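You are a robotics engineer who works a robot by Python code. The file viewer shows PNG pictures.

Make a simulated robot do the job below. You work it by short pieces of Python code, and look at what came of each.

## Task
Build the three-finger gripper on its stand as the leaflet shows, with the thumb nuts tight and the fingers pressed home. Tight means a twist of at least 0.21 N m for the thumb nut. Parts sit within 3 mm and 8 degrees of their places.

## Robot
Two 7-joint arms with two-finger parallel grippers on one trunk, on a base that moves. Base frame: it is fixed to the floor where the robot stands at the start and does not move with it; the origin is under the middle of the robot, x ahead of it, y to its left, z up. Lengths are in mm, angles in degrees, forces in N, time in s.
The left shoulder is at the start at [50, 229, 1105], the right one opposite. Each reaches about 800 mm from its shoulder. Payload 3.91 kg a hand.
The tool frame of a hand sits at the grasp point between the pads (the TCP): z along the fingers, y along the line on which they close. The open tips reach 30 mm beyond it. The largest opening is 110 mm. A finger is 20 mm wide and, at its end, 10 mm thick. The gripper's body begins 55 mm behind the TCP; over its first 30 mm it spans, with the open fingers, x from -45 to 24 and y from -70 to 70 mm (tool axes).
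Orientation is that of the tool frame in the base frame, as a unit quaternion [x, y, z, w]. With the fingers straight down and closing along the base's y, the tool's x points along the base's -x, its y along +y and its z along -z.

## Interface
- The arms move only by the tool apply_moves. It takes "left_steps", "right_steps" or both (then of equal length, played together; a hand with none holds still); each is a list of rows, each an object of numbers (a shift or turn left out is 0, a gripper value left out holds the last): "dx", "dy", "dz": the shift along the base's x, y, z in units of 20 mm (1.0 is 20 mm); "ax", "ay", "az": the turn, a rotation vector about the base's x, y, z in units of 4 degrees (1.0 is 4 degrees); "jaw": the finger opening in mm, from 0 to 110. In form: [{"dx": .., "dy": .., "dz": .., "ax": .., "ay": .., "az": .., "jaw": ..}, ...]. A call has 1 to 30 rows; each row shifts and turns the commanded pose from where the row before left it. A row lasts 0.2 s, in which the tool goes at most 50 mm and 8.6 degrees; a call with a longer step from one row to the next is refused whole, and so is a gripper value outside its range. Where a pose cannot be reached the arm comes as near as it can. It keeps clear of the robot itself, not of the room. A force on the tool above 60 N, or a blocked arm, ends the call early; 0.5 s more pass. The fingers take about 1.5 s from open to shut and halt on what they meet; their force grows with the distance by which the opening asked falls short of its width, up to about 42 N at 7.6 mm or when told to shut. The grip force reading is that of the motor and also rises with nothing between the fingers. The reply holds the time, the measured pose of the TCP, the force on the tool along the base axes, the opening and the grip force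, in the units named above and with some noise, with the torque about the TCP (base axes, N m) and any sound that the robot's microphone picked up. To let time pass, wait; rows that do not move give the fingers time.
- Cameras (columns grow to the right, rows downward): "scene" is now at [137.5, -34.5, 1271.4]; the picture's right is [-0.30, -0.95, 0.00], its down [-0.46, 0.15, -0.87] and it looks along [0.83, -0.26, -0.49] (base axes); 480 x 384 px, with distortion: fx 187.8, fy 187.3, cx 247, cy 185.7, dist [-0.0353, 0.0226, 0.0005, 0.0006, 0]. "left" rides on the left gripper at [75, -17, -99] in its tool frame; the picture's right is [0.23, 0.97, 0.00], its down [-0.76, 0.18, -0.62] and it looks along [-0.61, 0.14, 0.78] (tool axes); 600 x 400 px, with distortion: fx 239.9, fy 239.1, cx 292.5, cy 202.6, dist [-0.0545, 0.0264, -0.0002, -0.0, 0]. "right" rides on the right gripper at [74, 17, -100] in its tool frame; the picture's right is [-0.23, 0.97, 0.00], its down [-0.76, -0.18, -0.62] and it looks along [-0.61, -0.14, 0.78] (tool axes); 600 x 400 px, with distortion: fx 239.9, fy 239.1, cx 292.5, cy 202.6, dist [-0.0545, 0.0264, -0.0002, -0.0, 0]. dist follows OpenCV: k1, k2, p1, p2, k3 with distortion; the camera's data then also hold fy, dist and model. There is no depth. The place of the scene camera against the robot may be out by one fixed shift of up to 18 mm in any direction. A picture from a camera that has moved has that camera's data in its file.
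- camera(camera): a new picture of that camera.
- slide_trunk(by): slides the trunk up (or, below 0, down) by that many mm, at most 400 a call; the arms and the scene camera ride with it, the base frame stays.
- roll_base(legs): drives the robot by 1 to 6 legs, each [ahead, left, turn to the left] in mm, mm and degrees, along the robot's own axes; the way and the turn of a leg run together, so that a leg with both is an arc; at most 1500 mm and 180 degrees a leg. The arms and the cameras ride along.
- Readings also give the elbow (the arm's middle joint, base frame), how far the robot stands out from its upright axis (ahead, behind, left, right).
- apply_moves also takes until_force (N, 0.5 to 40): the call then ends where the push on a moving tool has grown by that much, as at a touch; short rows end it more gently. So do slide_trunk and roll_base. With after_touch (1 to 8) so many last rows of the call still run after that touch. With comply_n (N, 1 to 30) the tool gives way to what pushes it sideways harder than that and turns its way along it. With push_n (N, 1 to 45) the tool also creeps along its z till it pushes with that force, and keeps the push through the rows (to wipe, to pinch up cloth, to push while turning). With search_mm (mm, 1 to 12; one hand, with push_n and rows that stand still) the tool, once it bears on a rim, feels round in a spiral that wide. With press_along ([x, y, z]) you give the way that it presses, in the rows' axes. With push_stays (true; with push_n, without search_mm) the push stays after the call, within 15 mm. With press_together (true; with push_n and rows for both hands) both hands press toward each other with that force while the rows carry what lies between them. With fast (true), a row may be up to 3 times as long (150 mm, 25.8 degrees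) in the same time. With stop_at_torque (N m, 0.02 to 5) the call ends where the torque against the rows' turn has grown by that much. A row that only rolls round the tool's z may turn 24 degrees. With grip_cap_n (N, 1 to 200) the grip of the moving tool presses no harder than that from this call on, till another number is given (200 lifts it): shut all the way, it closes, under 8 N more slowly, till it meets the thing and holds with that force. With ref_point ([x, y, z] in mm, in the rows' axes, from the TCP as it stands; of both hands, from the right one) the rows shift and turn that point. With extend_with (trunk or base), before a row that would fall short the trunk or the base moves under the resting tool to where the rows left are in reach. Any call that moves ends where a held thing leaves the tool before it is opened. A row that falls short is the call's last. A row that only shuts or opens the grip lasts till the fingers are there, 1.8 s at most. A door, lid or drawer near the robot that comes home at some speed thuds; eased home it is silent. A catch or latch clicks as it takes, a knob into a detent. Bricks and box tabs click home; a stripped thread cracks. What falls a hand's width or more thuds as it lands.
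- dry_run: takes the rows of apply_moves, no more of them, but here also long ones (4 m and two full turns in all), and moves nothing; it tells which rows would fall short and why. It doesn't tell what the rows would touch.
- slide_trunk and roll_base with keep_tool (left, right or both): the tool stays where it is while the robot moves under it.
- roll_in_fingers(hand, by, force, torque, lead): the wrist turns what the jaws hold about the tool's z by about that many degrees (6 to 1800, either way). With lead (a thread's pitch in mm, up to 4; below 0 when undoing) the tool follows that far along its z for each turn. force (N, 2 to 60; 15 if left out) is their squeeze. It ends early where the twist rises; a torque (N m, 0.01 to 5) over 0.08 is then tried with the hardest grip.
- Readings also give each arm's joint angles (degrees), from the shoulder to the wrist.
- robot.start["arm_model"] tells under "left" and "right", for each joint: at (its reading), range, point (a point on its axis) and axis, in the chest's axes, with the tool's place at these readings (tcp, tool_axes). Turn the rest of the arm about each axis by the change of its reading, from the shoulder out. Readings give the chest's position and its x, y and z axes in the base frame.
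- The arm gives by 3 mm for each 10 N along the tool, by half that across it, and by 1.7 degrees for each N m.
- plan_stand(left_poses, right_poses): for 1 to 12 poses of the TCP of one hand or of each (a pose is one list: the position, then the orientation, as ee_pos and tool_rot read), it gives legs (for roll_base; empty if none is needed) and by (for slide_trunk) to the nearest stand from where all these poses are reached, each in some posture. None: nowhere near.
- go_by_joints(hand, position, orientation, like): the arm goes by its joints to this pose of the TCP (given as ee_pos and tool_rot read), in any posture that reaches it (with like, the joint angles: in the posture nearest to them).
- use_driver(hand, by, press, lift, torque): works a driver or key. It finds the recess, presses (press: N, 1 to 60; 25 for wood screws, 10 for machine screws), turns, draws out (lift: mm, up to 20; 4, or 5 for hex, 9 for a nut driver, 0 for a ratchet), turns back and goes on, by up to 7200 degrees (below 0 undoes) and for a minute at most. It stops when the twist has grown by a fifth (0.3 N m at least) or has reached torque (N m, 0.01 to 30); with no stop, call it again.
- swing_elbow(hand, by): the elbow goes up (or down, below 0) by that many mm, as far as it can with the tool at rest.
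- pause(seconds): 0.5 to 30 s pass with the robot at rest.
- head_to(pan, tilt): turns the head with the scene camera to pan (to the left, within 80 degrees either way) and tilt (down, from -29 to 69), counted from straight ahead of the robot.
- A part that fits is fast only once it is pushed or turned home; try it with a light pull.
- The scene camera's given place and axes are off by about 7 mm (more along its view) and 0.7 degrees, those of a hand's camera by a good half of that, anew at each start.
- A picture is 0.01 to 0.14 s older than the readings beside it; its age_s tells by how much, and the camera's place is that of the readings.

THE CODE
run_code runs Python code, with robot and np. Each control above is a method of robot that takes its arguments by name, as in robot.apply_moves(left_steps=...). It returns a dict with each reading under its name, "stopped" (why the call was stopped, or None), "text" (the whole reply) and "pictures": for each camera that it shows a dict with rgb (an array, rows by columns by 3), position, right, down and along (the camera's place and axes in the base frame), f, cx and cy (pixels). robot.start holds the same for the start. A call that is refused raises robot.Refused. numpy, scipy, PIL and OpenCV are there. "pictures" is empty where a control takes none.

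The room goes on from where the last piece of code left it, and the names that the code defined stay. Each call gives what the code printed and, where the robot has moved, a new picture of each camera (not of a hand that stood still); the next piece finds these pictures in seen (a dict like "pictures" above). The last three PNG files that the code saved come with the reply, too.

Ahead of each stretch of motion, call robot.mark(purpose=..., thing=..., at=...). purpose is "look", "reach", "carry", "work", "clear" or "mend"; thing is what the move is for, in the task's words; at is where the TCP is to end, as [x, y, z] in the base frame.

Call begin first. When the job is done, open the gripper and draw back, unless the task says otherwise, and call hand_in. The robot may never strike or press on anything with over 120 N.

Request:
begin()

```text
The code runs in /workdir/runs/start0.
t: 0.0
left_ee_pos: [335.9, 108.9, 1200.1]
left_tool_rot: [0.0, 1.0, 0.001, 0.0]
left_contact_force: [0.5, 0.3, -0.5]
left_torque: [0.02, -0.04, 0.01]
left_opening: 109.9
left_grasp_force: 0.0
left_joint angles: [122.6, 31.1, -74.3, 100.5, 126.5, -113.8, 81.4]
left_elbow: [279.5, 373.0, 1255.1]
right_ee_pos: [397.8, -125.0, 1183.3]
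right_tool_rot: [0.001, 1.0, 0.001, 0.0]
right_contact_force: [0.0, 0.7, 0.8]
right_torque: [0.01, -0.01, 0.04]
right_opening: 109.9
right_grasp_force: 0.1
right_joint angles: [119.3, 31.1, -78.4, 92.2, -61.5, 113.9, -110.0]
right_elbow: [287.5, -372.7, 1245.4]
trunk travel left (down, up): [-325.0, 178.0]
robot x, y, heading: [1.7, 0.4, -0.1]
stands out: [443.0, 295.0, 438.0, 439.0]
chest position: [0.7, 1.2, 1104.6]
chest axes: [[1.0, 0.0, 0.0], [0.0, 1.0, 0.0], [0.0, 0.0, 1.0]]
head pan, tilt: [-17.7, 29.2]
at 0 s; pictures: scene, right, left
```

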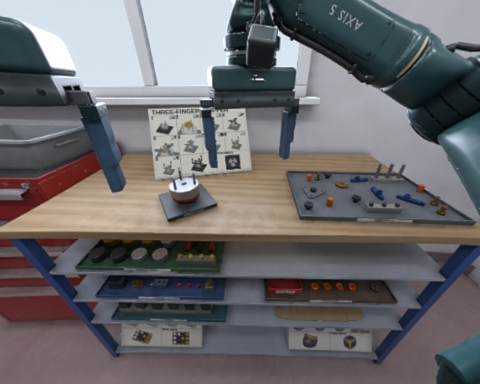

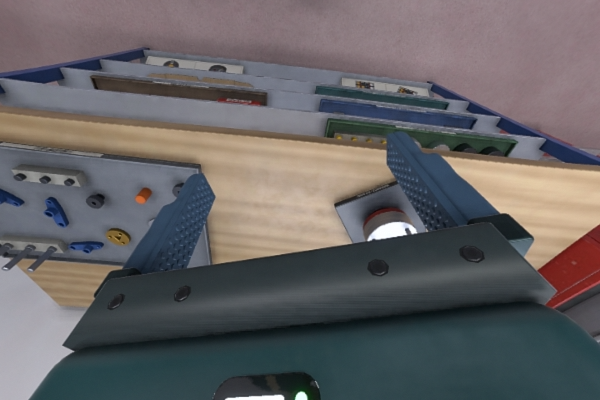

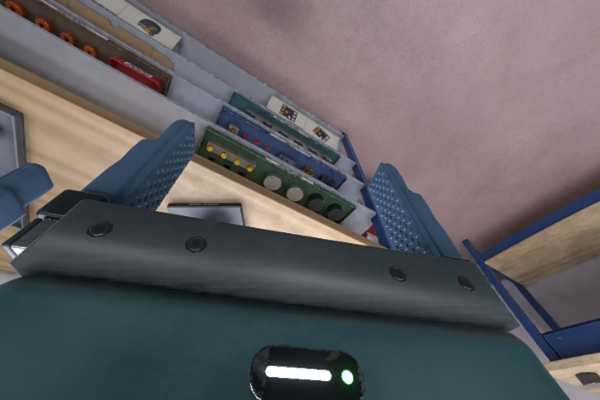

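```python
from PIL import Image
import cv2, os
print(robot.start.keys())
for k,v in robot.start.items():
    if k not in('pictures','text'): print(k, v)
for n,p in robot.start['pictures'].items():
    print(n,{k:(v if k!='rgb' else v.shape) for k,v in p.items()})
im=robot.start['pictures']['scene']['rgb']
Image.fromarray(im).resize((1440,1152),Image.LANCZOS).save('s.png')
Image.fromarray(im[100:230,140:270]).resize((1170,1170),Image.LANCZOS).save('s2.png')
Image.fromarray(im[150:235,275:480]).resize((1640,680),Image.LANCZOS).save('s3.png')
print([m for m in dir(robot) if not m.startswith('_')])
```

```text
dict_keys(['stopped', 'text', 't', 'left_ee_pos', 'left_tool_rot', 'left_contact_force', 'left_torque', 'left_opening', 'left_grasp_force', 'left_joint angles', 'left_elbow', 'right_ee_pos', 'right_tool_rot', 'right_contact_force', 'right_torque', 'right_opening', 'right_grasp_force', 'right_joint angles', 'right_elbow', 'trunk travel left (down, up)', 'robot x, y, heading', 'stands out', 'chest position', 'chest axes', 'head pan, tilt', 'pictures', 'arm_model'])
stopped None
t 0.0
left_ee_pos [335.9, 108.9, 1200.1]
left_tool_rot [0.0, 1.0, 0.001, 0.0]
left_contact_force [0.5, 0.3, -0.5]
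left_torque [0.02, -0.04, 0.01]
left_opening 109.9
left_grasp_force 0.0
left_joint angles [122.6, 31.1, -74.3, 100.5, 126.5, -113.8, 81.4]
left_elbow [279.5, 373.0, 1255.1]
right_ee_pos [397.8, -125.0, 1183.3]
right_tool_rot [0.001, 1.0, 0.001, 0.0]
right_contact_force [0.0, 0.7, 0.8]
right_torque [0.01, -0.01, 0.04]
right_opening 109.9
right_grasp_force 0.1
right_joint angles [119.3, 31.1, -78.4, 92.2, -61.5, 113.9, -110.0]
right_elbow [287.5, -372.7, 1245.4]
trunk travel left (down, up) [-325.0, 178.0]
robot x, y, heading [1.7, 0.4, -0.1]
stands out [443.0, 295.0, 438.0, 439.0]
chest position [0.7, 1.2, 1104.6]
chest axes [[1.0, 0.0, 0.0], [0.0, 1.0, 0.0], [0.0, 0.0, 1.0]]
head pan, tilt [-17.7, 29.2]
arm_model {'left': {'at': [122.57, 31.12, -74.25, 100.52, 126.47, -113.82, 81.4], 'range': [[-66.0, 170.0], [-23.0, 147.0], [-147.0, 147.0], [2.0, 144.0], [-164.0, 164.0], [-115.0, 115.0], [-172.0, 172.0]], 'point': [[50.0, 164.6, 0.0], [50.0, 229.0, 0.0], [117.1, 277.1, 42.9], [279.1, 372.7, 152.8], [307.4, 293.1, 202.5], [335.3, 108.5, 284.9], [335.3, 108.5, 229.9]], 'axis': [[0.0, -1.0, 0.0], [-0.5383, 0.0, 0.8427], [-0.7214, -0.5168, -0.4609], [0.6363, -0.2323, -0.7356], [-0.1368, 0.9045, -0.404], [-0.9888, -0.1495, -0.0001], [-0.0001, 0.0001, 1.0]], 'slides': [False, False, False, False, False, False, False], 'tcp': [335.3, 108.5, 94.9], 'tool_axes': [[-1.0, 0.0, -0.0001], [0.0, 1.0, -0.0001], [0.0001, -0.0001, -1.0]]}, 'right': {'at': [119.34, 31.14, -78.43, 92.21, -61.54, 113.91, -109.97], 'range': [[-66.0, 170.0], [-23.0, 147.0], [-147.0, 147.0], [2.0, 144.0], [-164.0, 164.0], [-115.0, 115.0], [-172.0, 172.0]], 'point': [[50.0, -164.6, 0.0], [50.0, -229.0, 0.0], [119.4, -277.1, 39.0], [288.2, -372.5, 138.5], [333.5, -299.9, 186.2], [397.6, -124.9, 269.2], [397.6,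 -124.8, 214.2]], 'axis': [[0.0, -1.0, 0.0], [0.49, 0.0, -0.8717], [0.7461, -0.5171, 0.4195], [-0.5705, -0.1717, 0.8031], [0.3142, 0.8578, 0.4066], [-0.939, 0.344, -0.0002], [0.0007, 0.0014, -1.0]], 'slides': [False, False, False, False, False, False, False], 'tcp': [397.7, -124.6, 79.2], 'tool_axes': [[-1.0, 0.0026, -0.0007], [0.0026, 1.0, 0.0014], [0.0007, 0.0014, -1.0]]}}
scene {'position': array([ 137.5,  -34.5, 1271.4]), 'right': array([-0.3033, -0.9529,  0.    ]), 'down': array([-0.4647,  0.1479, -0.873 ]), 'along': array([ 0.8319, -0.2648, -0.4876]), 'f': 187.8, 'cx': 247.0, 'cy': 185.7, 'fy': 187.3, 'dist': array([-0.0353,  0.0226,  0.0005,  0.0006,  0.    ]), 'model': 'radial', 'age_s': 0.092, 'rgb': (384, 480, 3)}
right {'position': array([ 323. , -108.9, 1284. ]), 'right': array([0.229 , 0.9734, 0.001 ]), 'down': array([ 0.7603, -0.1796,  0.6243]), 'along': array([ 0.6079, -0.1422, -0.7811]), 'f': 239.9, 'cx': 292.5, 'cy': 202.6, 'fy': 239.1, 'dist': array([-0.0545,  0.0264, -0.0002, -0.    ,  0.    ]), 'model': 'radial', 'age_s': 0.105, 'rgb': (400, 600, 3)}
left {'position': array([ 261.5,   91.4, 1298.2]), 'right': array([-2.278e-01,  9.736e-01,  5.000e-04]), 'down': array([0.7625, 0.1782, 0.622 ]), 'along': array([ 0.6055,  0.1422, -0.783 ]), 'f': 239.9, 'cx': 292.5, 'cy': 202.6, 'fy': 239.1, 'dist': array([-0.0545,  0.0264, -0.0002, -0.    ,  0.    ]), 'model': 'radial', 'age_s': 0.091, 'rgb': (400, 600, 3)}
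['Refused', 'start']
at 0 s; pictures: s.png, s2.png, s3.png
```

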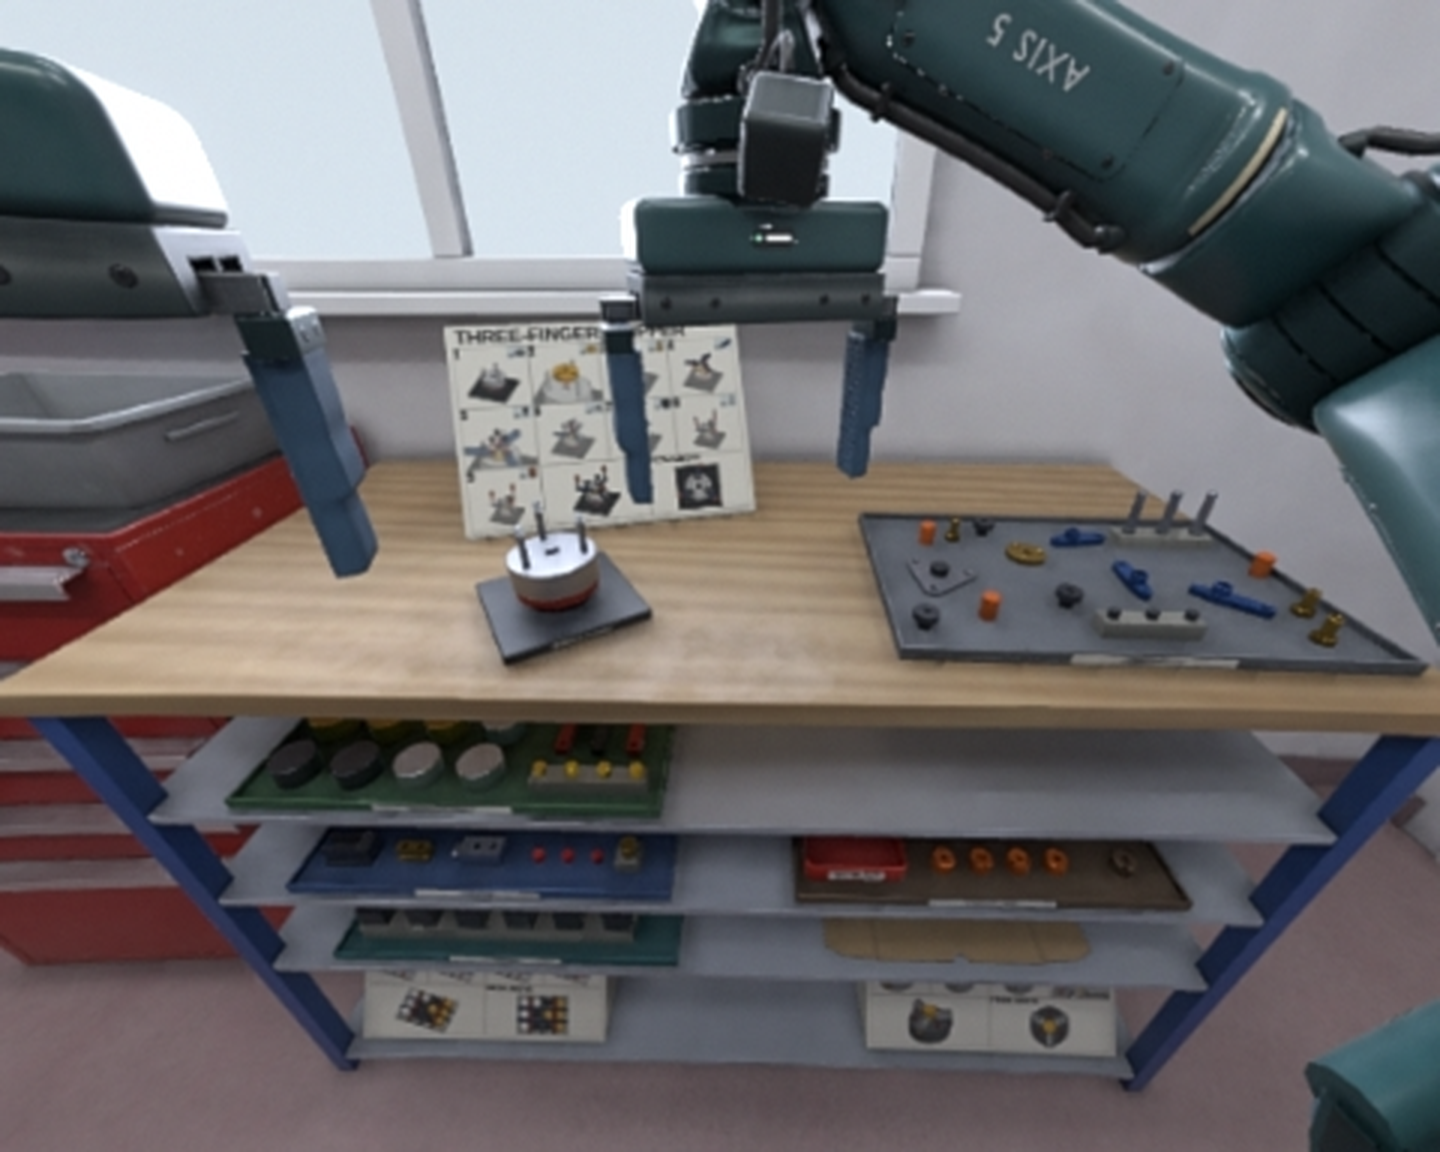

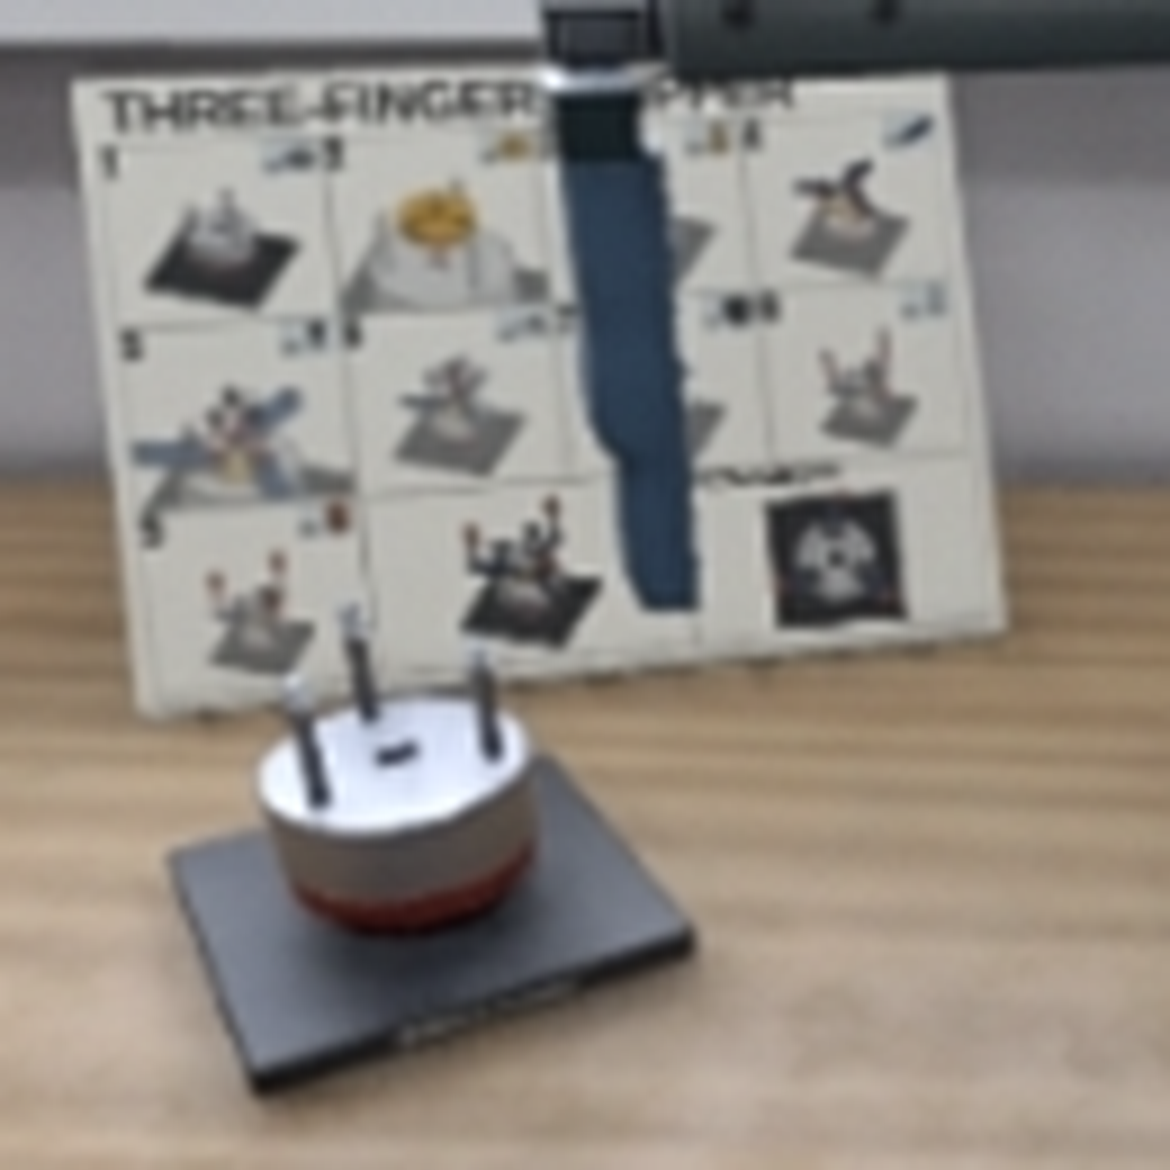

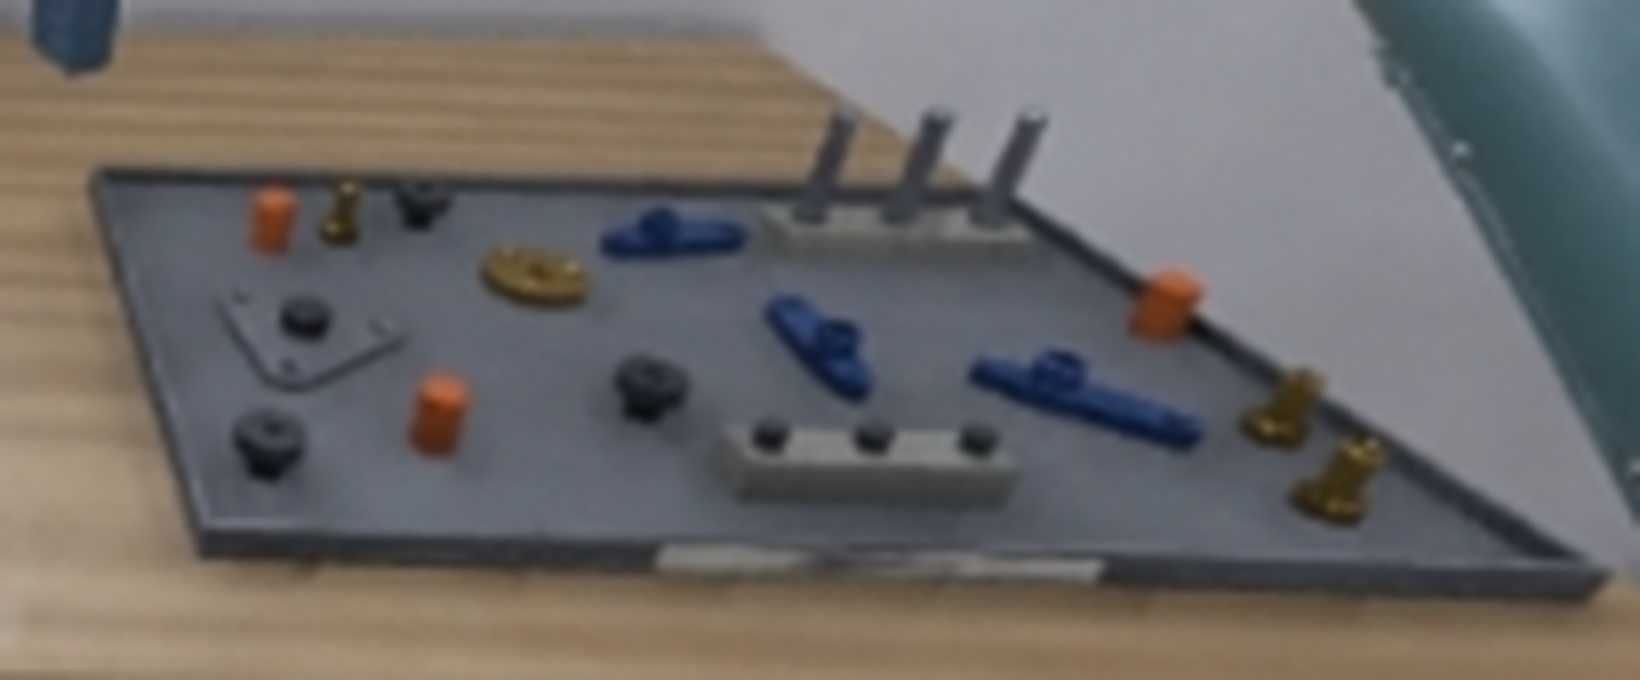

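```python
from scipy.spatial.transform import Rotation as Rot
from PIL import ImageDraw
np.set_printoptions(precision=2,suppress=True,linewidth=160)
def Kd(p):
    return np.array([[p['f'],0,p['cx']],[0,p.get('fy',p['f']),p['cy']],[0,0,1.]]),np.array(p['dist'],float)
def camR(p):
    M=np.array([p['right'],p['down'],p['along']],float).T
    u,s,vt=np.linalg.svd(M); return u@vt
def ray(p,u,v):
    K,d=Kd(p)
    n=cv2.undistortPointsIter(np.array([[[u,v]]],float),K,d,None,None,(cv2.TERM_CRITERIA_COUNT|cv2.TERM_CRITERIA_EPS,50,1e-9))[0,0]
    r=camR(p)@np.array([n[0],n[1],1.]); return np.array(p['position'],float),r/np.linalg.norm(r)
def onz(p,u,v,z):
    o,r=ray(p,u,v); return o+r*(z-o[2])/r[2]
def proj(p,X):
    X=np.atleast_2d(np.array(X,float)); K,d=Kd(p)
    c=(X-np.array(p['position']))@camR(p)
    return cv2.projectPoints(c,np.zeros(3),np.zeros(3),K,d)[0][:,0]
def tri(obs):
    A=np.zeros((3,3));b=np.zeros(3);rs=[]
    for p,u,v in obs:
        o,r=ray(p,u,v);M=np.eye(3)-np.outer(r,r);A+=M;b+=M@o;rs.append((o,M))
    X=np.linalg.solve(A,b); return X,[round(float(np.linalg.norm(M@(X-o))),1) for o,M in rs]
def crop(p,x0,y0,x1,y1,s,name,grid=True,pts=None):
    im=p['rgb'] if isinstance(p,dict) else p
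    I=Image.fromarray(im[y0:y1,x0:x1]).resize(((x1-x0)*s,(y1-y0)*s),Image.BICUBIC)
    d=ImageDraw.Draw(I)
    if grid:
        st=10 if s>=5 else 20 if s>=3 else 50
        for x in range((x0//st+1)*st,x1,st):
            X=(x-x0+.5)*s; d.line([X,0,X,8],fill=(255,255,0)); d.text((X+2,8),str(x),fill=(255,255,0))
        for y in range((y0//st+1)*st,y1,st):
            Y=(y-y0+.5)*s; d.line([0,Y,8,Y],fill=(255,255,0)); d.text((10,Y-5),str(y),fill=(255,255,0))
    if pts is not None:
        for u,v in pts:
            X=(u-x0+.5)*s;Y=(v-y0+.5)*s; d.ellipse([X-1.5,Y-1.5,X+1.5,Y+1.5],fill=(255,0,255))
    I.save(name)
S0=robot.start['pictures']['scene'];R0=robot.start['pictures']['right'];L0=robot.start['pictures']['left']
print('orange',tri([(S0,275+440/8-.5,150+390/8-.5),(R0,145,193)]))
print('nut',tri([(S0,275+650/8-.5,150+375/8-.5),(R0,95,200)]))
print('cam',tri([(S0,275+537/8-.5,150+272/8-.5),(R0,118,236)]))
print('stand corner',tri([(S0,140+693/9-.5,100+930/9-.5),(R0,334,204),(L0,168,205)]))
print('stand corner',tri([(S0,140+255/9-.5,100+1075/9-.5),(L0,242,205)]))
crop(R0,0,120,240,290,6,'a.png')
```

```text
orange (array([ 481.03, -381.47,  989.63]), [1.0, 1.0])
nut (array([ 480.04, -479.2 ,  978.78]), [1.4, 1.4])
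cam (array([ 570.24, -510.88,  970.04]), [1.6, 1.6])
stand corner (array([617.83, -90.86, 933.92]), [10.3, 6.6, 11.1])
stand corner (array([570.42,  55.75, 945.69]), [10.0, 10.0])
at 0 s; pictures: a.png
```

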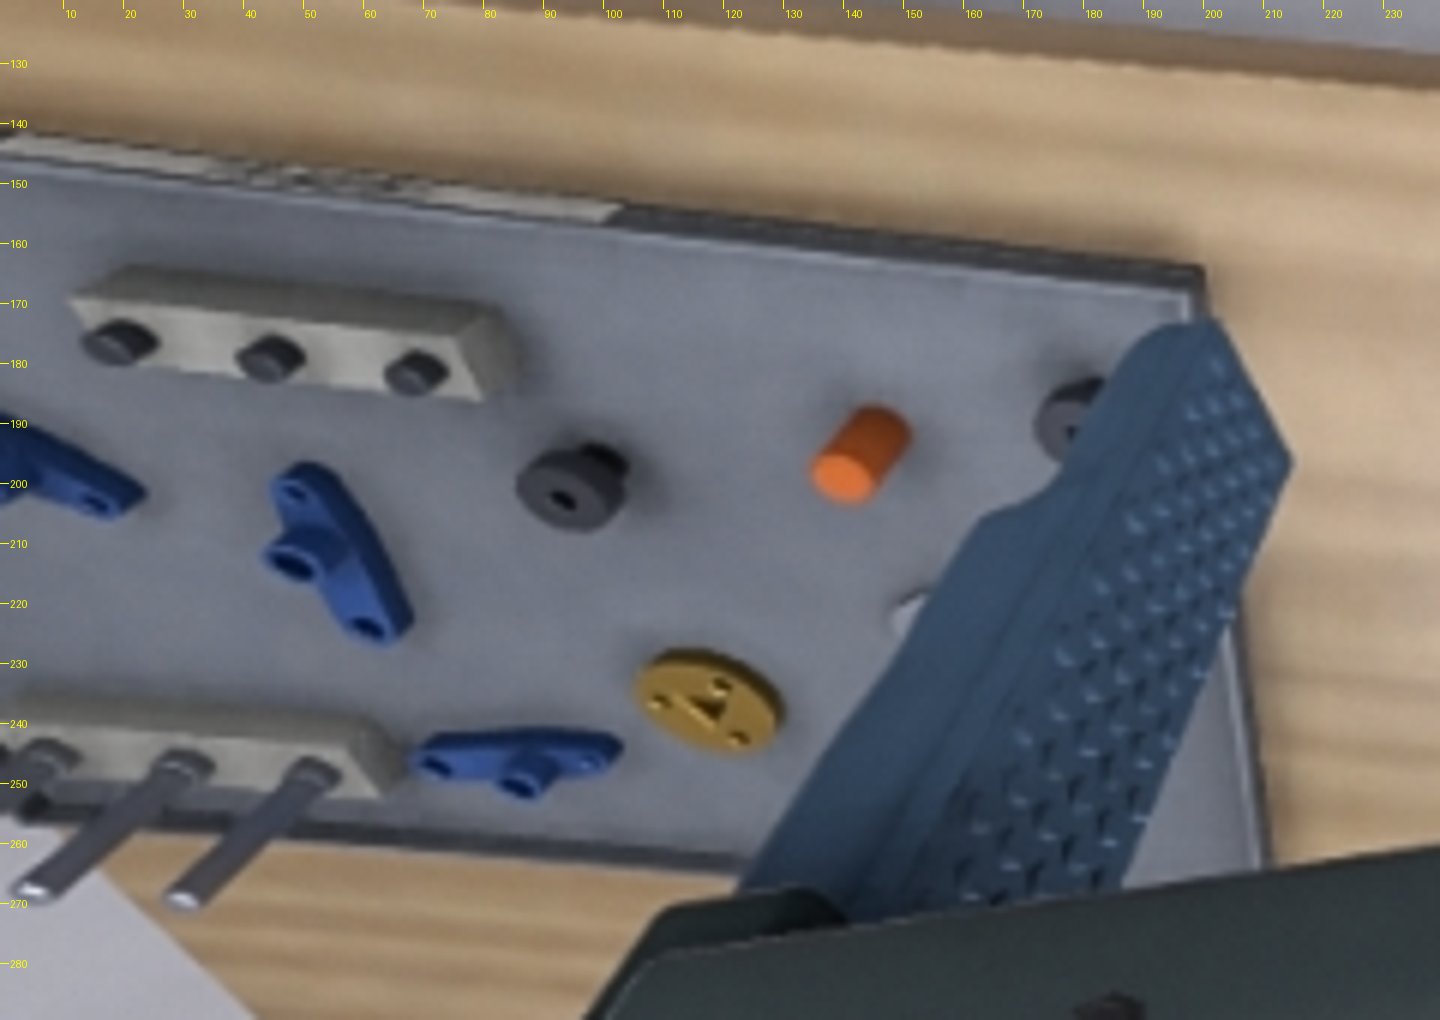

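```python
Z=955
for n,(u,v) in dict(edgeL=(0,682),edgeR=(1440,718),edgeM=(700,705),backL=(370,463),backR=(1110,463),trayFL=(900,657),trayFR=(1425,670),trayBL=(860,515),trayBR=(1205,522),leafL=(467,538),leafR=(757,512),st1=(505,663),st2=(652,615),st3=(475,588)).items():
    print(n,onz(S0,u/3-.5,v/3-.5,Z))
for (u,v) in [(0,111),(150,124),(320,142),(420,152),(590,165)]:
    print(onz(R0,u,v,Z))
for (u,v) in [(0,68),(180,158),(380,246)]:
    print(onz(L0,u,v,Z))
print(onz(R0,200,164,965),onz(R0,334,204,965),onz(L0,168,205,965),onz(L0,242,205,965))
for (u,v) in [(445,326),(735,322)]:
    o,r=ray(S0,u/3-.5,v/3-.5);print([o+r*t for t in (650,700,750)])
```

```text
edgeL [664.56 440.   955.  ]
edgeR [ 278.43 -637.34  955.  ]
edgeM [ 461.82 -102.63  955.  ]
backL [1184.64  292.3   955.  ]
backR [ 805.47 -896.09  955.  ]
trayFL [ 465.91 -284.27  955.  ]
trayFR [ 316.22 -700.44  955.  ]
trayBL [ 744.02 -392.75  955.  ]
trayBR [ 587.12 -819.72  955.  ]
leafL [831.54 104.17 955.  ]
leafR [ 794.85 -264.32  955.  ]
st1 [562.26  46.9  955.  ]
st2 [596.12 -87.64 955.  ]
st3 [702.38  83.48 955.  ]
[ 331.99 -519.31  955.  ]
[ 394.09 -331.95  955.  ]
[ 477.3  -103.47  955.  ]
[527.35  42.79 955.  ]
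[613.13 308.77 955.  ]
[ 398.14 -258.35  955.  ]
[478.6  -43.41 955.  ]
[600.78 364.83 955.  ]
[ 465.67 -286.46  965.  ] [590.59 -98.48 965.  ] [575.93 -66.43 965.  ] [545.13  65.02 965.  ]
[array([ 776.69,   63.87, 1206.11]), array([ 825.86,   71.44, 1201.09]), array([ 875.02,   79.  , 1196.07])]
[array([ 755.64, -222.77, 1200.95]), array([ 803.18, -237.25, 1195.53]), array([ 850.73, -251.74, 1190.11])]
at 0 s; pictures: none, as the robot has not moved
```

```python
P0=dict(capA=(272,200,990),bushA=(345,195,990),nutA=(425,198,980),cam=(537,272,968),levA=(662,218,980),fing1=(845,118,1035),fing2=(938,115,1035),fing3=(1033,118,1035),capB=(1172,285,990),bushB=(1305,378,990),bushC=(1365,450,990),levB=(835,335,980),levC=(1062,362,980),plate=(305,315,975),nutB=(268,432,980),capC=(442,390,990),nutC=(650,375,980),pin1=(770,430,990),pin2=(875,432,990),pin3=(978,436,990))
th=np.radians(-19.5);U=np.array([np.cos(th),np.sin(th),0]);V=np.array([-np.sin(th),np.cos(th),0])
PP={}
for n,(u,v,z) in P0.items():
    X=onz(S0,275+u/8-.5,150+v/8-.5,z);PP[n]=X;print(n,X,round(X@U),round(X@V))
X=onz(S0,140+397/9-.5,100+755/9-.5,1010);print(X,X@U,X@V)
def Rdown(yaw):
    return Rot.from_euler('z',yaw,degrees=True)*Rot.from_quat([0,1,0,0])
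q=list(Rdown(-19.5).as_quat())
poses=[list(PP[n]+[0,0,20])+q for n in ['capA','levA','fing1','fing3','capB','bushC','nutB']]+[[630,-10,1060]+q,[630,-10,1140]+q]
r=robot.plan_stand(right_poses=poses);print(r)
```

```text
capA [ 629.01 -413.85  990.  ] 731 -180
bushA [ 623.76 -447.27  990.  ] 737 -213
nutA [ 627.51 -494.61  980.  ] 757 -257
cam [ 572.14 -511.29  968.  ] 710 -291
levA [ 578.99 -581.61  980.  ] 740 -355
fing1 [ 546.61 -625.15 1035.  ] 724 -407
fing2 [ 537.46 -665.3  1035.  ] 729 -448
fing3 [ 523.22 -699.92 1035.  ] 727 -485
capB [ 456.44 -707.49  990.  ] 666 -515
bushB [ 394.99 -678.05  990.  ] 599 -507
bushC [ 359.7  -645.75  990.  ] 555 -489
levB [ 478.96 -565.37  980.  ] 640 -373
levC [ 438.42 -628.65  980.  ] 623 -446
plate [ 560.88 -386.32  975.  ] 658 -177
nutB [ 489.12 -320.96  980.  ] 568 -139
capC [ 480.66 -383.15  990.  ] 581 -201
nutC [ 477.93 -474.98  980.  ] 609 -288
pin1 [ 426.81 -471.37  990.  ] 560 -302
pin2 [ 415.19 -503.86  990.  ] 560 -336
pin3 [ 403.02 -534.4   990.  ] 558 -369
[ 653.15   -3.57 1010.  ] 616.8780973606811 214.65921097207652
{'stopped': None, 'text': 'legs: [[150.0, -75.0, 0.0], [0.0, 0.0, 15.0]]\nby: 100.0', 'legs': [[150.0, -75.0, 0.0], [0.0, 0.0, 15.0]], 'by': 100.0, 'pictures': {}}
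at 0 s; pictures: scene
```

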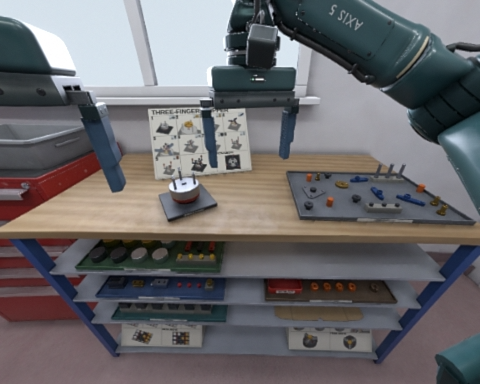

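```python
from scipy.optimize import least_squares
AM=robot.start['arm_model']
def fk(hand,q,full=False):
    m=AM[hand];R=np.eye(3);t=np.zeros(3);pts=[];axs=[]
    for i in range(7):
        a=np.array(m['axis'][i]);a=a/np.linalg.norm(a);p=np.array(m['point'][i])
        pts.append(R@p+t);axs.append(R@a)
        Ri=cv2.Rodrigues(a*np.radians(q[i]-m['at'][i]))[0]
        t=R@(p-Ri@p)+t;R=R@Ri
    T=R@np.array(m['tcp'])+t;A=R@np.array(m['tool_axes']).T
    return (T,A,np.array(pts),np.array(axs)) if full else (T,A)
def ik(hand,pos,Rm,q0=None,margin=3):
    m=AM[hand];lo=np.array(m['range'])[:,0]+margin;hi=np.array(m['range'])[:,1]-margin
    q=np.clip(np.array(m['at'] if q0 is None else q0,float),lo,hi);mid=(lo+hi)/2
    for it in range(80):
        T,A,pts,axs=fk(hand,q,True)
        e=np.r_[pos-T,200*cv2.Rodrigues(Rm@A.T)[0][:,0]]
        if np.linalg.norm(e)<.2:break
        J=np.r_[np.cross(axs,T-pts).T,200*axs.T]*np.pi/180
        w=np.ones(7)
        for k in range(3):
            Jw=J*w;dq=w*(Jw.T@np.linalg.solve(Jw@Jw.T+.3*np.eye(6),e))
            bl=((q<=lo+1e-6)&(dq<0))|((q>=hi-1e-6)&(dq>0))
            if not bl.any():break
            w[bl]=0
        q=np.clip(q+dq*min(1,12/np.abs(dq).max()),lo,hi)
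    return q,np.linalg.norm(e)
def tochest(base,pos,R):
    Rb=Rot.from_euler('z',base[2],degrees=True).as_matrix()
    return Rb.T@(np.array(pos)-[base[0],base[1],base[3]]),Rb.T@R
tg=[(PP[n]+[0,0,dz],-40) for n in ['nutA','fing3','capB','bushC','nutB'] for dz in (15,90)]+[(np.array([653+dx,-4+dy,z]),0) for dx,dy,z in [(50,50,1050),(50,50,1170),(-50,50,1050),(-50,50,1170)]]
for u in (150,175,200):
  for hd in (-19.5,-10,0,10):
    out=[]
    for v in (-40,-10,20,50,80):
        b=u*U+v*V;base=[b[0],b[1],hd,1180]
        es=[ik('right',*tochest(base,p,Rdown(y).as_matrix()))[1] for p,y in tg]
        out.append((round(max(es[:10])),round(max(es[10:]))))
    print(u,hd,out)
```

```text
150 -19.5 [(0, 121), (0, 101), (11, 81), (24, 62), (37, 44)]
150 -10 [(0, 82), (0, 62), (0, 44), (12, 25), (27, 7)]
150 0 [(0, 44), (0, 25), (0, 7), (8, 0), (23, 0)]
150 10 [(0, 11), (27, 0), (22, 0), (27, 0), (40, 0)]
175 -19.5 [(0, 114), (0, 94), (0, 74), (12, 54), (26, 35)]
175 -10 [(0, 75), (0, 55), (0, 36), (3, 17), (18, 0)]
175 0 [(0, 36), (0, 17), (0, 0), (1, 0), (16, 0)]
175 10 [(0, 1), (51, 0), (45, 0), (45, 0), (51, 0)]
200 -19.5 [(0, 108), (0, 88), (0, 67), (2, 47), (16, 27)]
200 -10 [(0, 69), (0, 48), (0, 29), (0, 9), (10, 0)]
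200 0 [(0, 29), (0, 9), (0, 0), (0, 0), (13, 0)]
200 10 [(12, 0), (18, 0), (69, 0), (66, 0), (68, 0)]
at 0 s; pictures: none, as the robot has not moved
```

```python
for p in (L0,R0):
    print([onz(p,u,0,300)[:2] for u in (0,150,300,450,599)])
# lower shelf front corners / legs
for n,(a,b) in dict(legL=((350/3,1068/3),(430,84)),legR=((1130/3,1088/3),(145,50))).items():
    X,e=tri([(S0,*a),(R0,*b)]);print(n,X,e,X@U,X@V)
    X=onz(S0,*a,0);print(X,X@U,X@V)
robot.mark(purpose="look",thing="floor between the base and the bench",at=robot.start['right_ee_pos'])
r=robot.head_to(pan=-17.7,tilt=62)
p=robot.camera(camera='scene')['pictures']['scene'];S1=p
crop(p,0,0,480,384,3,'a.png')
```

```text
[array([ 444.87, -815.23]), array([ 322.17, -366.41]), array([212.6 , 105.33]), array([101.68, 576.87]), array([  17.16, 1027.09])]
[array([  90.4 , -989.42]), array([ 178.81, -539.7 ]), array([288.9 , -75.33]), array([397.77, 389.69]), array([520.66, 824.57])]
legL [720.97 471.86  58.59] [0.1, 0.1] 522.1023095529151 685.4571465995955
[749.22 496.46   0.  ] 540.5287350586125 718.0793663327257
legR [ 291.33 -713.12  145.49] [6.4, 6.4] 512.6654187014262 -574.9712061108393
[ 312.91 -792.74    0.  ] 559.5867607037675 -642.816312803077
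at 1 s; pictures: scene, a.png
```

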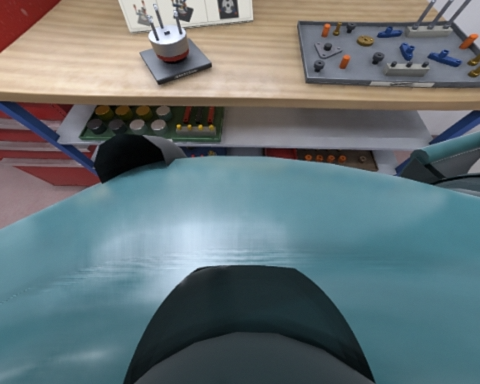

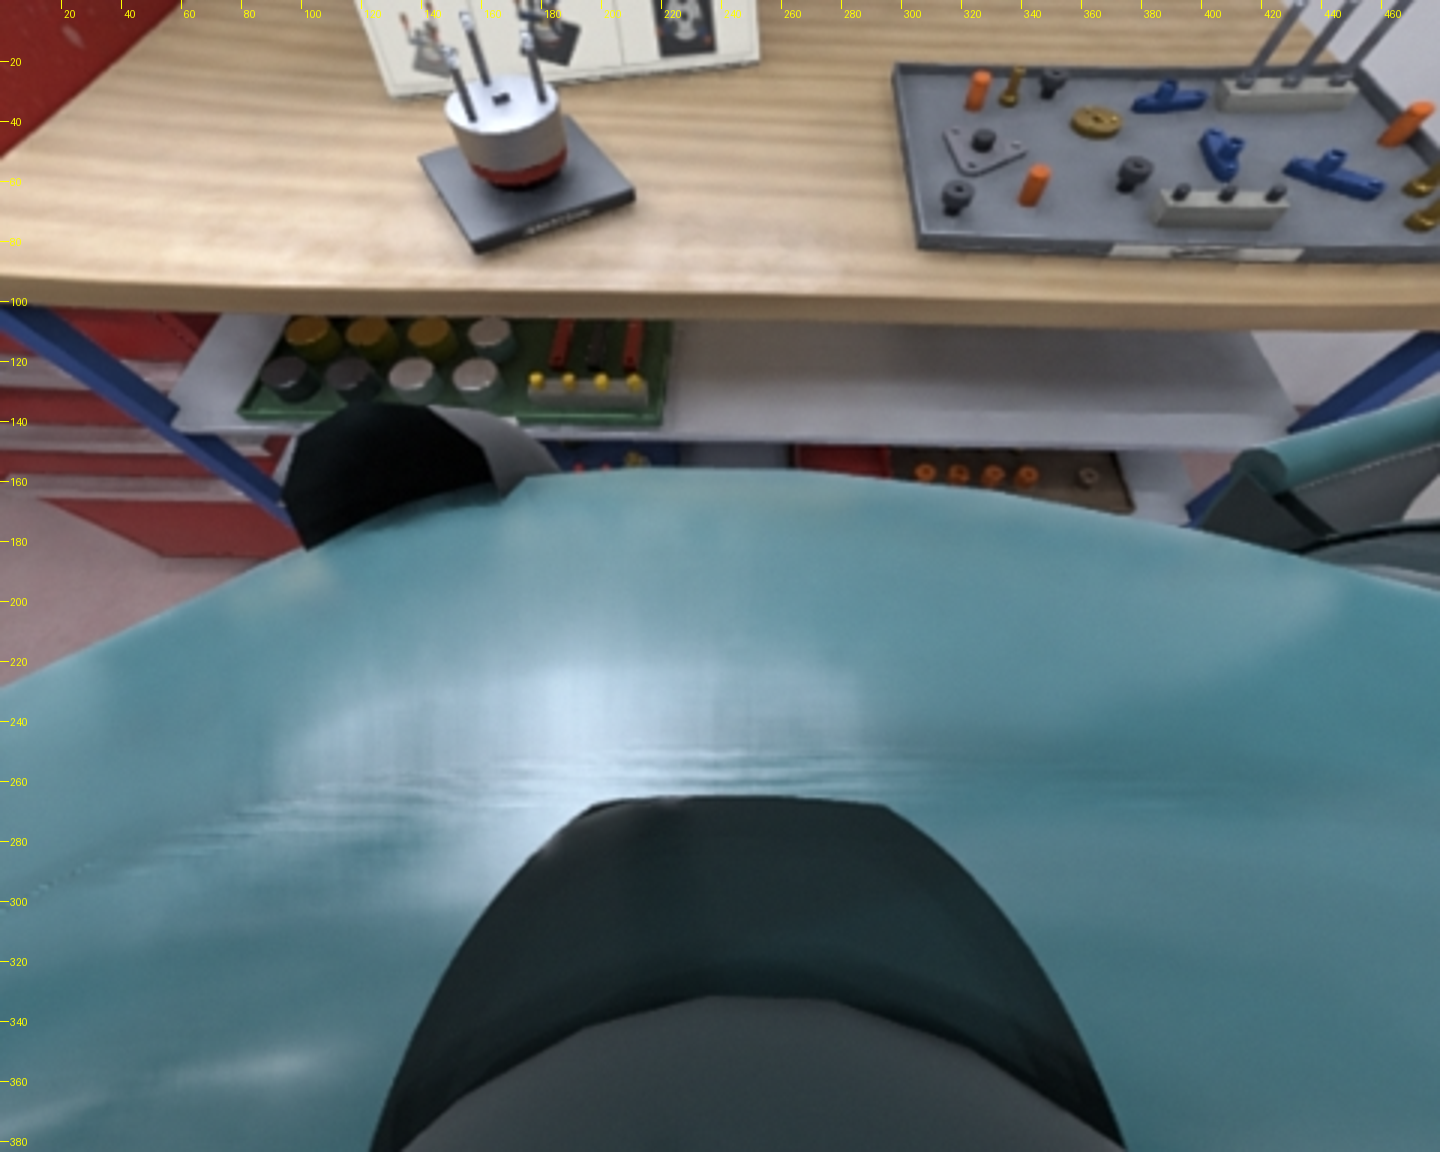

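```python
for z in (1105,1150,1180):
    base=[182,-32,0,z]
    print(z,[round(ik('right',*tochest(base,p,Rdown(y).as_matrix()))[1]) for p,y in tg])
ST=dict(r)
def upd(r):
    global ST
    for k,v in r.items():
        if k!='pictures': ST[k]=v
    return r
def show(r=None,h='right'):
    r=r or ST
    print('t',r.get('t'),'stop',r.get('stopped'),h,r[h+'_ee_pos'],'rot',Rot.from_quat(r[h+'_tool_rot']).as_quat().round(4).tolist(),'F',r[h+'_contact_force'],'T',r[h+'_torque'],'open',r[h+'_opening'],'g',r[h+'_grasp_force'])
robot.mark(purpose="reach",thing="work place at the bench, between the stand and the tray",at=[578,-157,1243])
upd(robot.head_to(pan=-15,tilt=30))
upd(robot.slide_trunk(by=60))
r=upd(robot.roll_base(legs=[[180,-32,0]]))
print(r['text'])
```

```text
1105 [0, 0, 0, 0, 0, 40, 0, 153, 0, 0, 0, 7, 0, 0]
1150 [0, 0, 0, 0, 0, 0, 0, 0, 0, 0, 0, 0, 0, 0]
1180 [0, 0, 0, 0, 0, 0, 0, 0, 0, 0, 0, 0, 0, 0]
t: 5.9
left_ee_pos: [518.1, 76.1, 1260.3]
left_tool_rot: [0.001, 1.0, 0.001, 0.0]
left_contact_force: [0.9, 0.5, -0.6]
left_torque: [0.0, -0.01, -0.04]
left_opening: 109.9
left_grasp_force: 0.1
left_joint angles: [122.5, 31.1, -74.2, 100.5, 126.4, -113.8, 81.4]
left_elbow: [461.7, 338.4, 1318.1]
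right_ee_pos: [579.5, -156.5, 1243.9]
right_tool_rot: [0.002, 1.0, 0.001, 0.0]
right_contact_force: [-0.3, 0.0, -0.8]
right_torque: [-0.05, 0.02, -0.02]
right_opening: 109.9
right_grasp_force: 0.0
right_joint angles: [119.2, 31.1, -78.3, 92.2, -61.6, 114.0, -110.0]
right_elbow: [468.1, -406.3, 1303.4]
trunk travel left (down, up): [-385.0, 118.0]
robot x, y, heading: [181.1, -31.8, -0.1]
stands out: [443.0, 295.0, 438.0, 439.0]
chest position: [182.9, -31.8, 1164.9]
chest axes: [[1.0, -0.0022, -0.0004], [0.0022, 1.0, 0.0001], [0.0004, -0.0001, 1.0]]
head pan, tilt: [-15.0, 30.1]
at 6 s; pictures: scene, right, left
```

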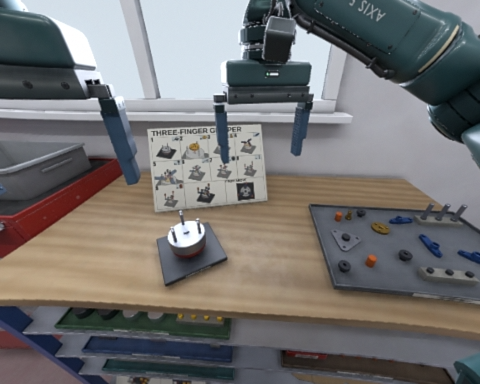

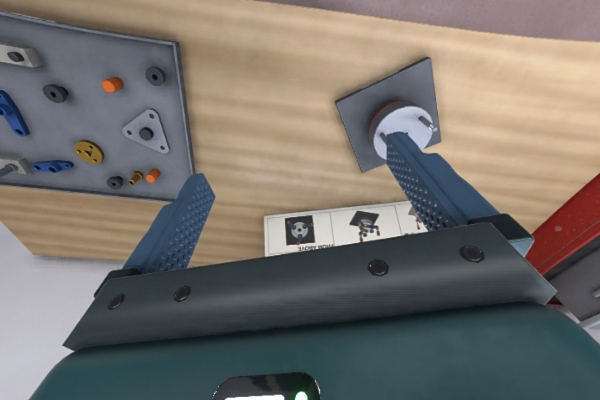

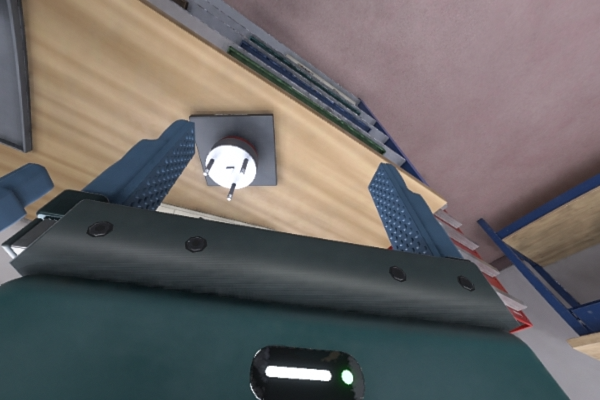

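```python
from scipy.spatial.transform import Slerp
S2,R2,L2=seen['scene'],seen['right'],seen['left']
print('leaf corners')
for a,b in [((268,200),(264,216))]:
    print(tri([(S2,*a),(R2,*b)]))
for a,b in [((147,129),(148,108)),((262,123),(245,107)),((155,211),(155,179)),((268,200),(252,170))]:
    print(tri([(S2,*a),(S0,*b)]))
def pose(h):
    return np.array(ST[h+'_ee_pos'],float),Rot.from_quat(ST[h+'_tool_rot'])
def dense(p0,R0_,wps,rad=30):
    P=[np.array(p0,float)]+[np.array(w[0],float) for w in wps];Rs=[R0_]
    for w in wps: Rs.append(w[1] if len(w)>1 and w[1] is not None else Rs[-1])
    pts=[];rv=[]
    for i in range(len(P)-1):
        d=(Rs[i+1]*Rs[i].inv()).as_rotvec()
        L=max(np.linalg.norm(P[i+1]-P[i]),np.degrees(np.linalg.norm(d))*5.5,1e-3);n=max(2,int(L/1.0))
        for s in np.arange(n)/n:
            pts.append(P[i]+s*(P[i+1]-P[i]));rv.append((Rot.from_rotvec(d*s)*Rs[i]).as_quat())
    pts.append(P[-1]);rv.append(Rs[-1].as_quat());pts=np.array(pts);rv=np.array(rv)
    for i in range(1,len(rv)):
        if rv[i]@rv[i-1]<0: rv[i]=-rv[i]
    A=np.c_[pts,rv];B=A.copy();N=len(A)
    for i in range(N):
        k=int(min(rad,i/2,(N-1-i)/2));B[i]=A[i-k:i+k+1].mean(0)
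    return B
def mkrows(h,wps,jaw=None,n=None,vmax=42,rad=30,start=None,jawat=0.0):
    p0,R0_=start or pose(h);B=dense(p0,R0_,wps,rad);Rs=Rot.from_quat(B[:,3:])
    ds=np.maximum(np.linalg.norm(np.diff(B[:,:3],axis=0),axis=1),np.degrees((Rs[1:]*Rs[:-1].inv()).magnitude())*5.5*vmax/42);s=np.r_[0,np.cumsum(ds+1e-9)]
    def prof(n):
        w=np.minimum(1,np.minimum((np.arange(n)+.7)/2.2,(n-np.arange(n)-.5)/2.5));return w/w.sum()
    if n is None:
        n=1
        while prof(n).max()*s[-1]>vmax: n+=1
    ss=np.r_[0,np.cumsum(prof(n))]*s[-1]
    C=np.array([np.interp(ss,s,B[:,j]) for j in range(7)]).T;Rc=Rot.from_quat(C[:,3:]);rows=[]
    for i in range(n):
        d=(C[i+1,:3]-C[i,:3])/20;a=np.degrees((Rc[i+1]*Rc[i].inv()).as_rotvec())/4
        row=dict(dx=float(d[0]),dy=float(d[1]),dz=float(d[2]),ax=float(a[0]),ay=float(a[1]),az=float(a[2]))
        if jaw is not None and i>=int(jawat*n): row['jaw']=float(jaw)
        rows.append(row)
    return rows
CAMT={'left':np.array([75,-17,-99.]),'right':np.array([74,17,-100.])}
def Rtilt(yaw,tilt):
    return Rot.from_euler('z',yaw,degrees=True)*Rot.from_euler('y',-tilt,degrees=True)*Rot.from_quat([0,1,0,0])
RL=Rtilt(-12,38);camL=np.array([660,-62,1215.]);pL=camL-RL.apply(CAMT['left']);print(pL,RL.apply([0,0,1]))
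RR=Rdown(-35);pR=np.array([520,-500,1130.])
a=mkrows('left',[(pL,RL)]);b=mkrows('right',[(pR,RR)]);n=max(len(a),len(b));print(len(a),len(b))
a=mkrows('left',[(pL,RL)],n=n);b=mkrows('right',[(pR,RR)],n=n)
print(robot.dry_run(left_steps=a,right_steps=b)['text'])
```

```text
leaf corners
(array([ 836.75, -281.55,  947.76]), [2.9, 2.9])
(array([1036.88,  102.06, 1179.43]), [1.3, 1.3])
(array([1079.25, -327.22, 1164.59]), [3.5, 3.5])
(array([934.09, 124.08, 906.99]), [1.5, 1.5])
(array([ 885.92, -298.04,  912.07]), [1.1, 1.1])
[ 780.96  -70.33 1183.16] [ 0.6  -0.13 -0.79]
10 11
every row is in reach
at 6 s; pictures: scene
```

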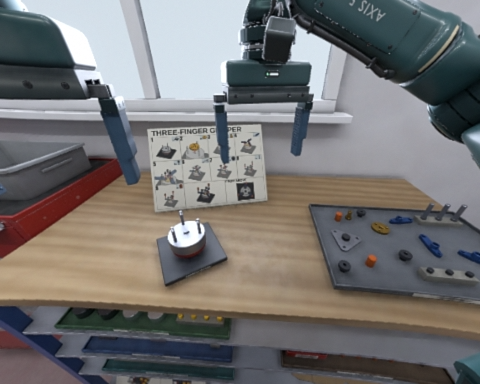

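```python
robot.mark(purpose="look",thing="leaflet (too small to read from the head)",at=[float(x) for x in pL])
r=upd(robot.apply_moves(left_steps=a,right_steps=b));show(r,'left');show(r,'right');print(r['pictures'].keys())
```

```text
t 8.7 stop None left [778.6, -69.2, 1183.0] rot [0.099, 0.9406, -0.034, 0.3229] F [0.2, -0.4, 0.1] T [-0.01, 0.02, -0.01] open 109.9 g 0.0
t 8.7 stop None right [519.3, -501.9, 1131.1] rot [0.3, 0.9539, 0.0, 0.001] F [-0.1, -0.5, 0.5] T [0.02, -0.04, -0.02] open 109.9 g 0.0
dict_keys([])
at 9 s; pictures: scene, right, left
```

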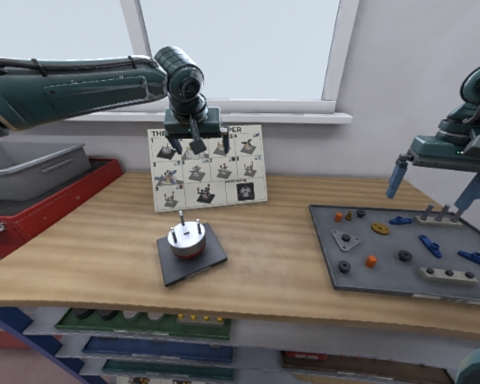

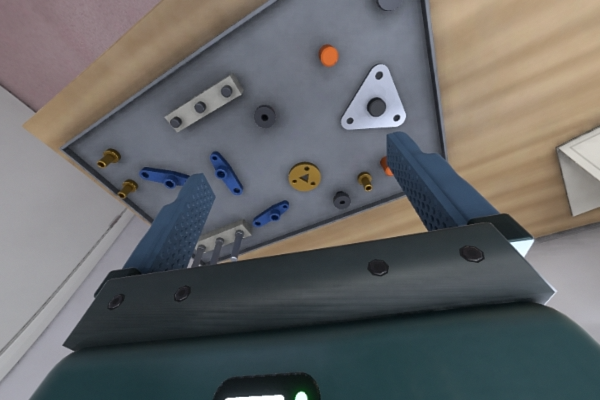

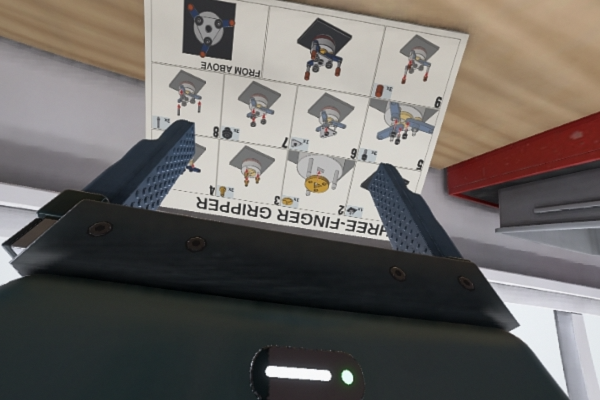

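```python
def snap(c,n=4):
    ps=[robot.camera(camera=c)['pictures'][c] for i in range(n)]
    p=dict(ps[-1]);p['rgb']=np.mean([q['rgb'].astype(float) for q in ps],0).round().astype(np.uint8)
    for k in('position','right','down','along'): p[k]=np.mean([q[k] for q in ps],0)
    p['tcp']={h:pose(h) for h in('left','right')}
    return p
L3=snap('left',6);R3=snap('right',6);S3=snap('scene',6)
I=Image.fromarray(L3['rgb'][0:250,135:475]).rotate(180).resize((1700,1250),Image.LANCZOS);I.save('a.png')
crop(R3,70,0,430,280,4,'b.png')
```

```text
at 9 s; pictures: a.png, b.png
```

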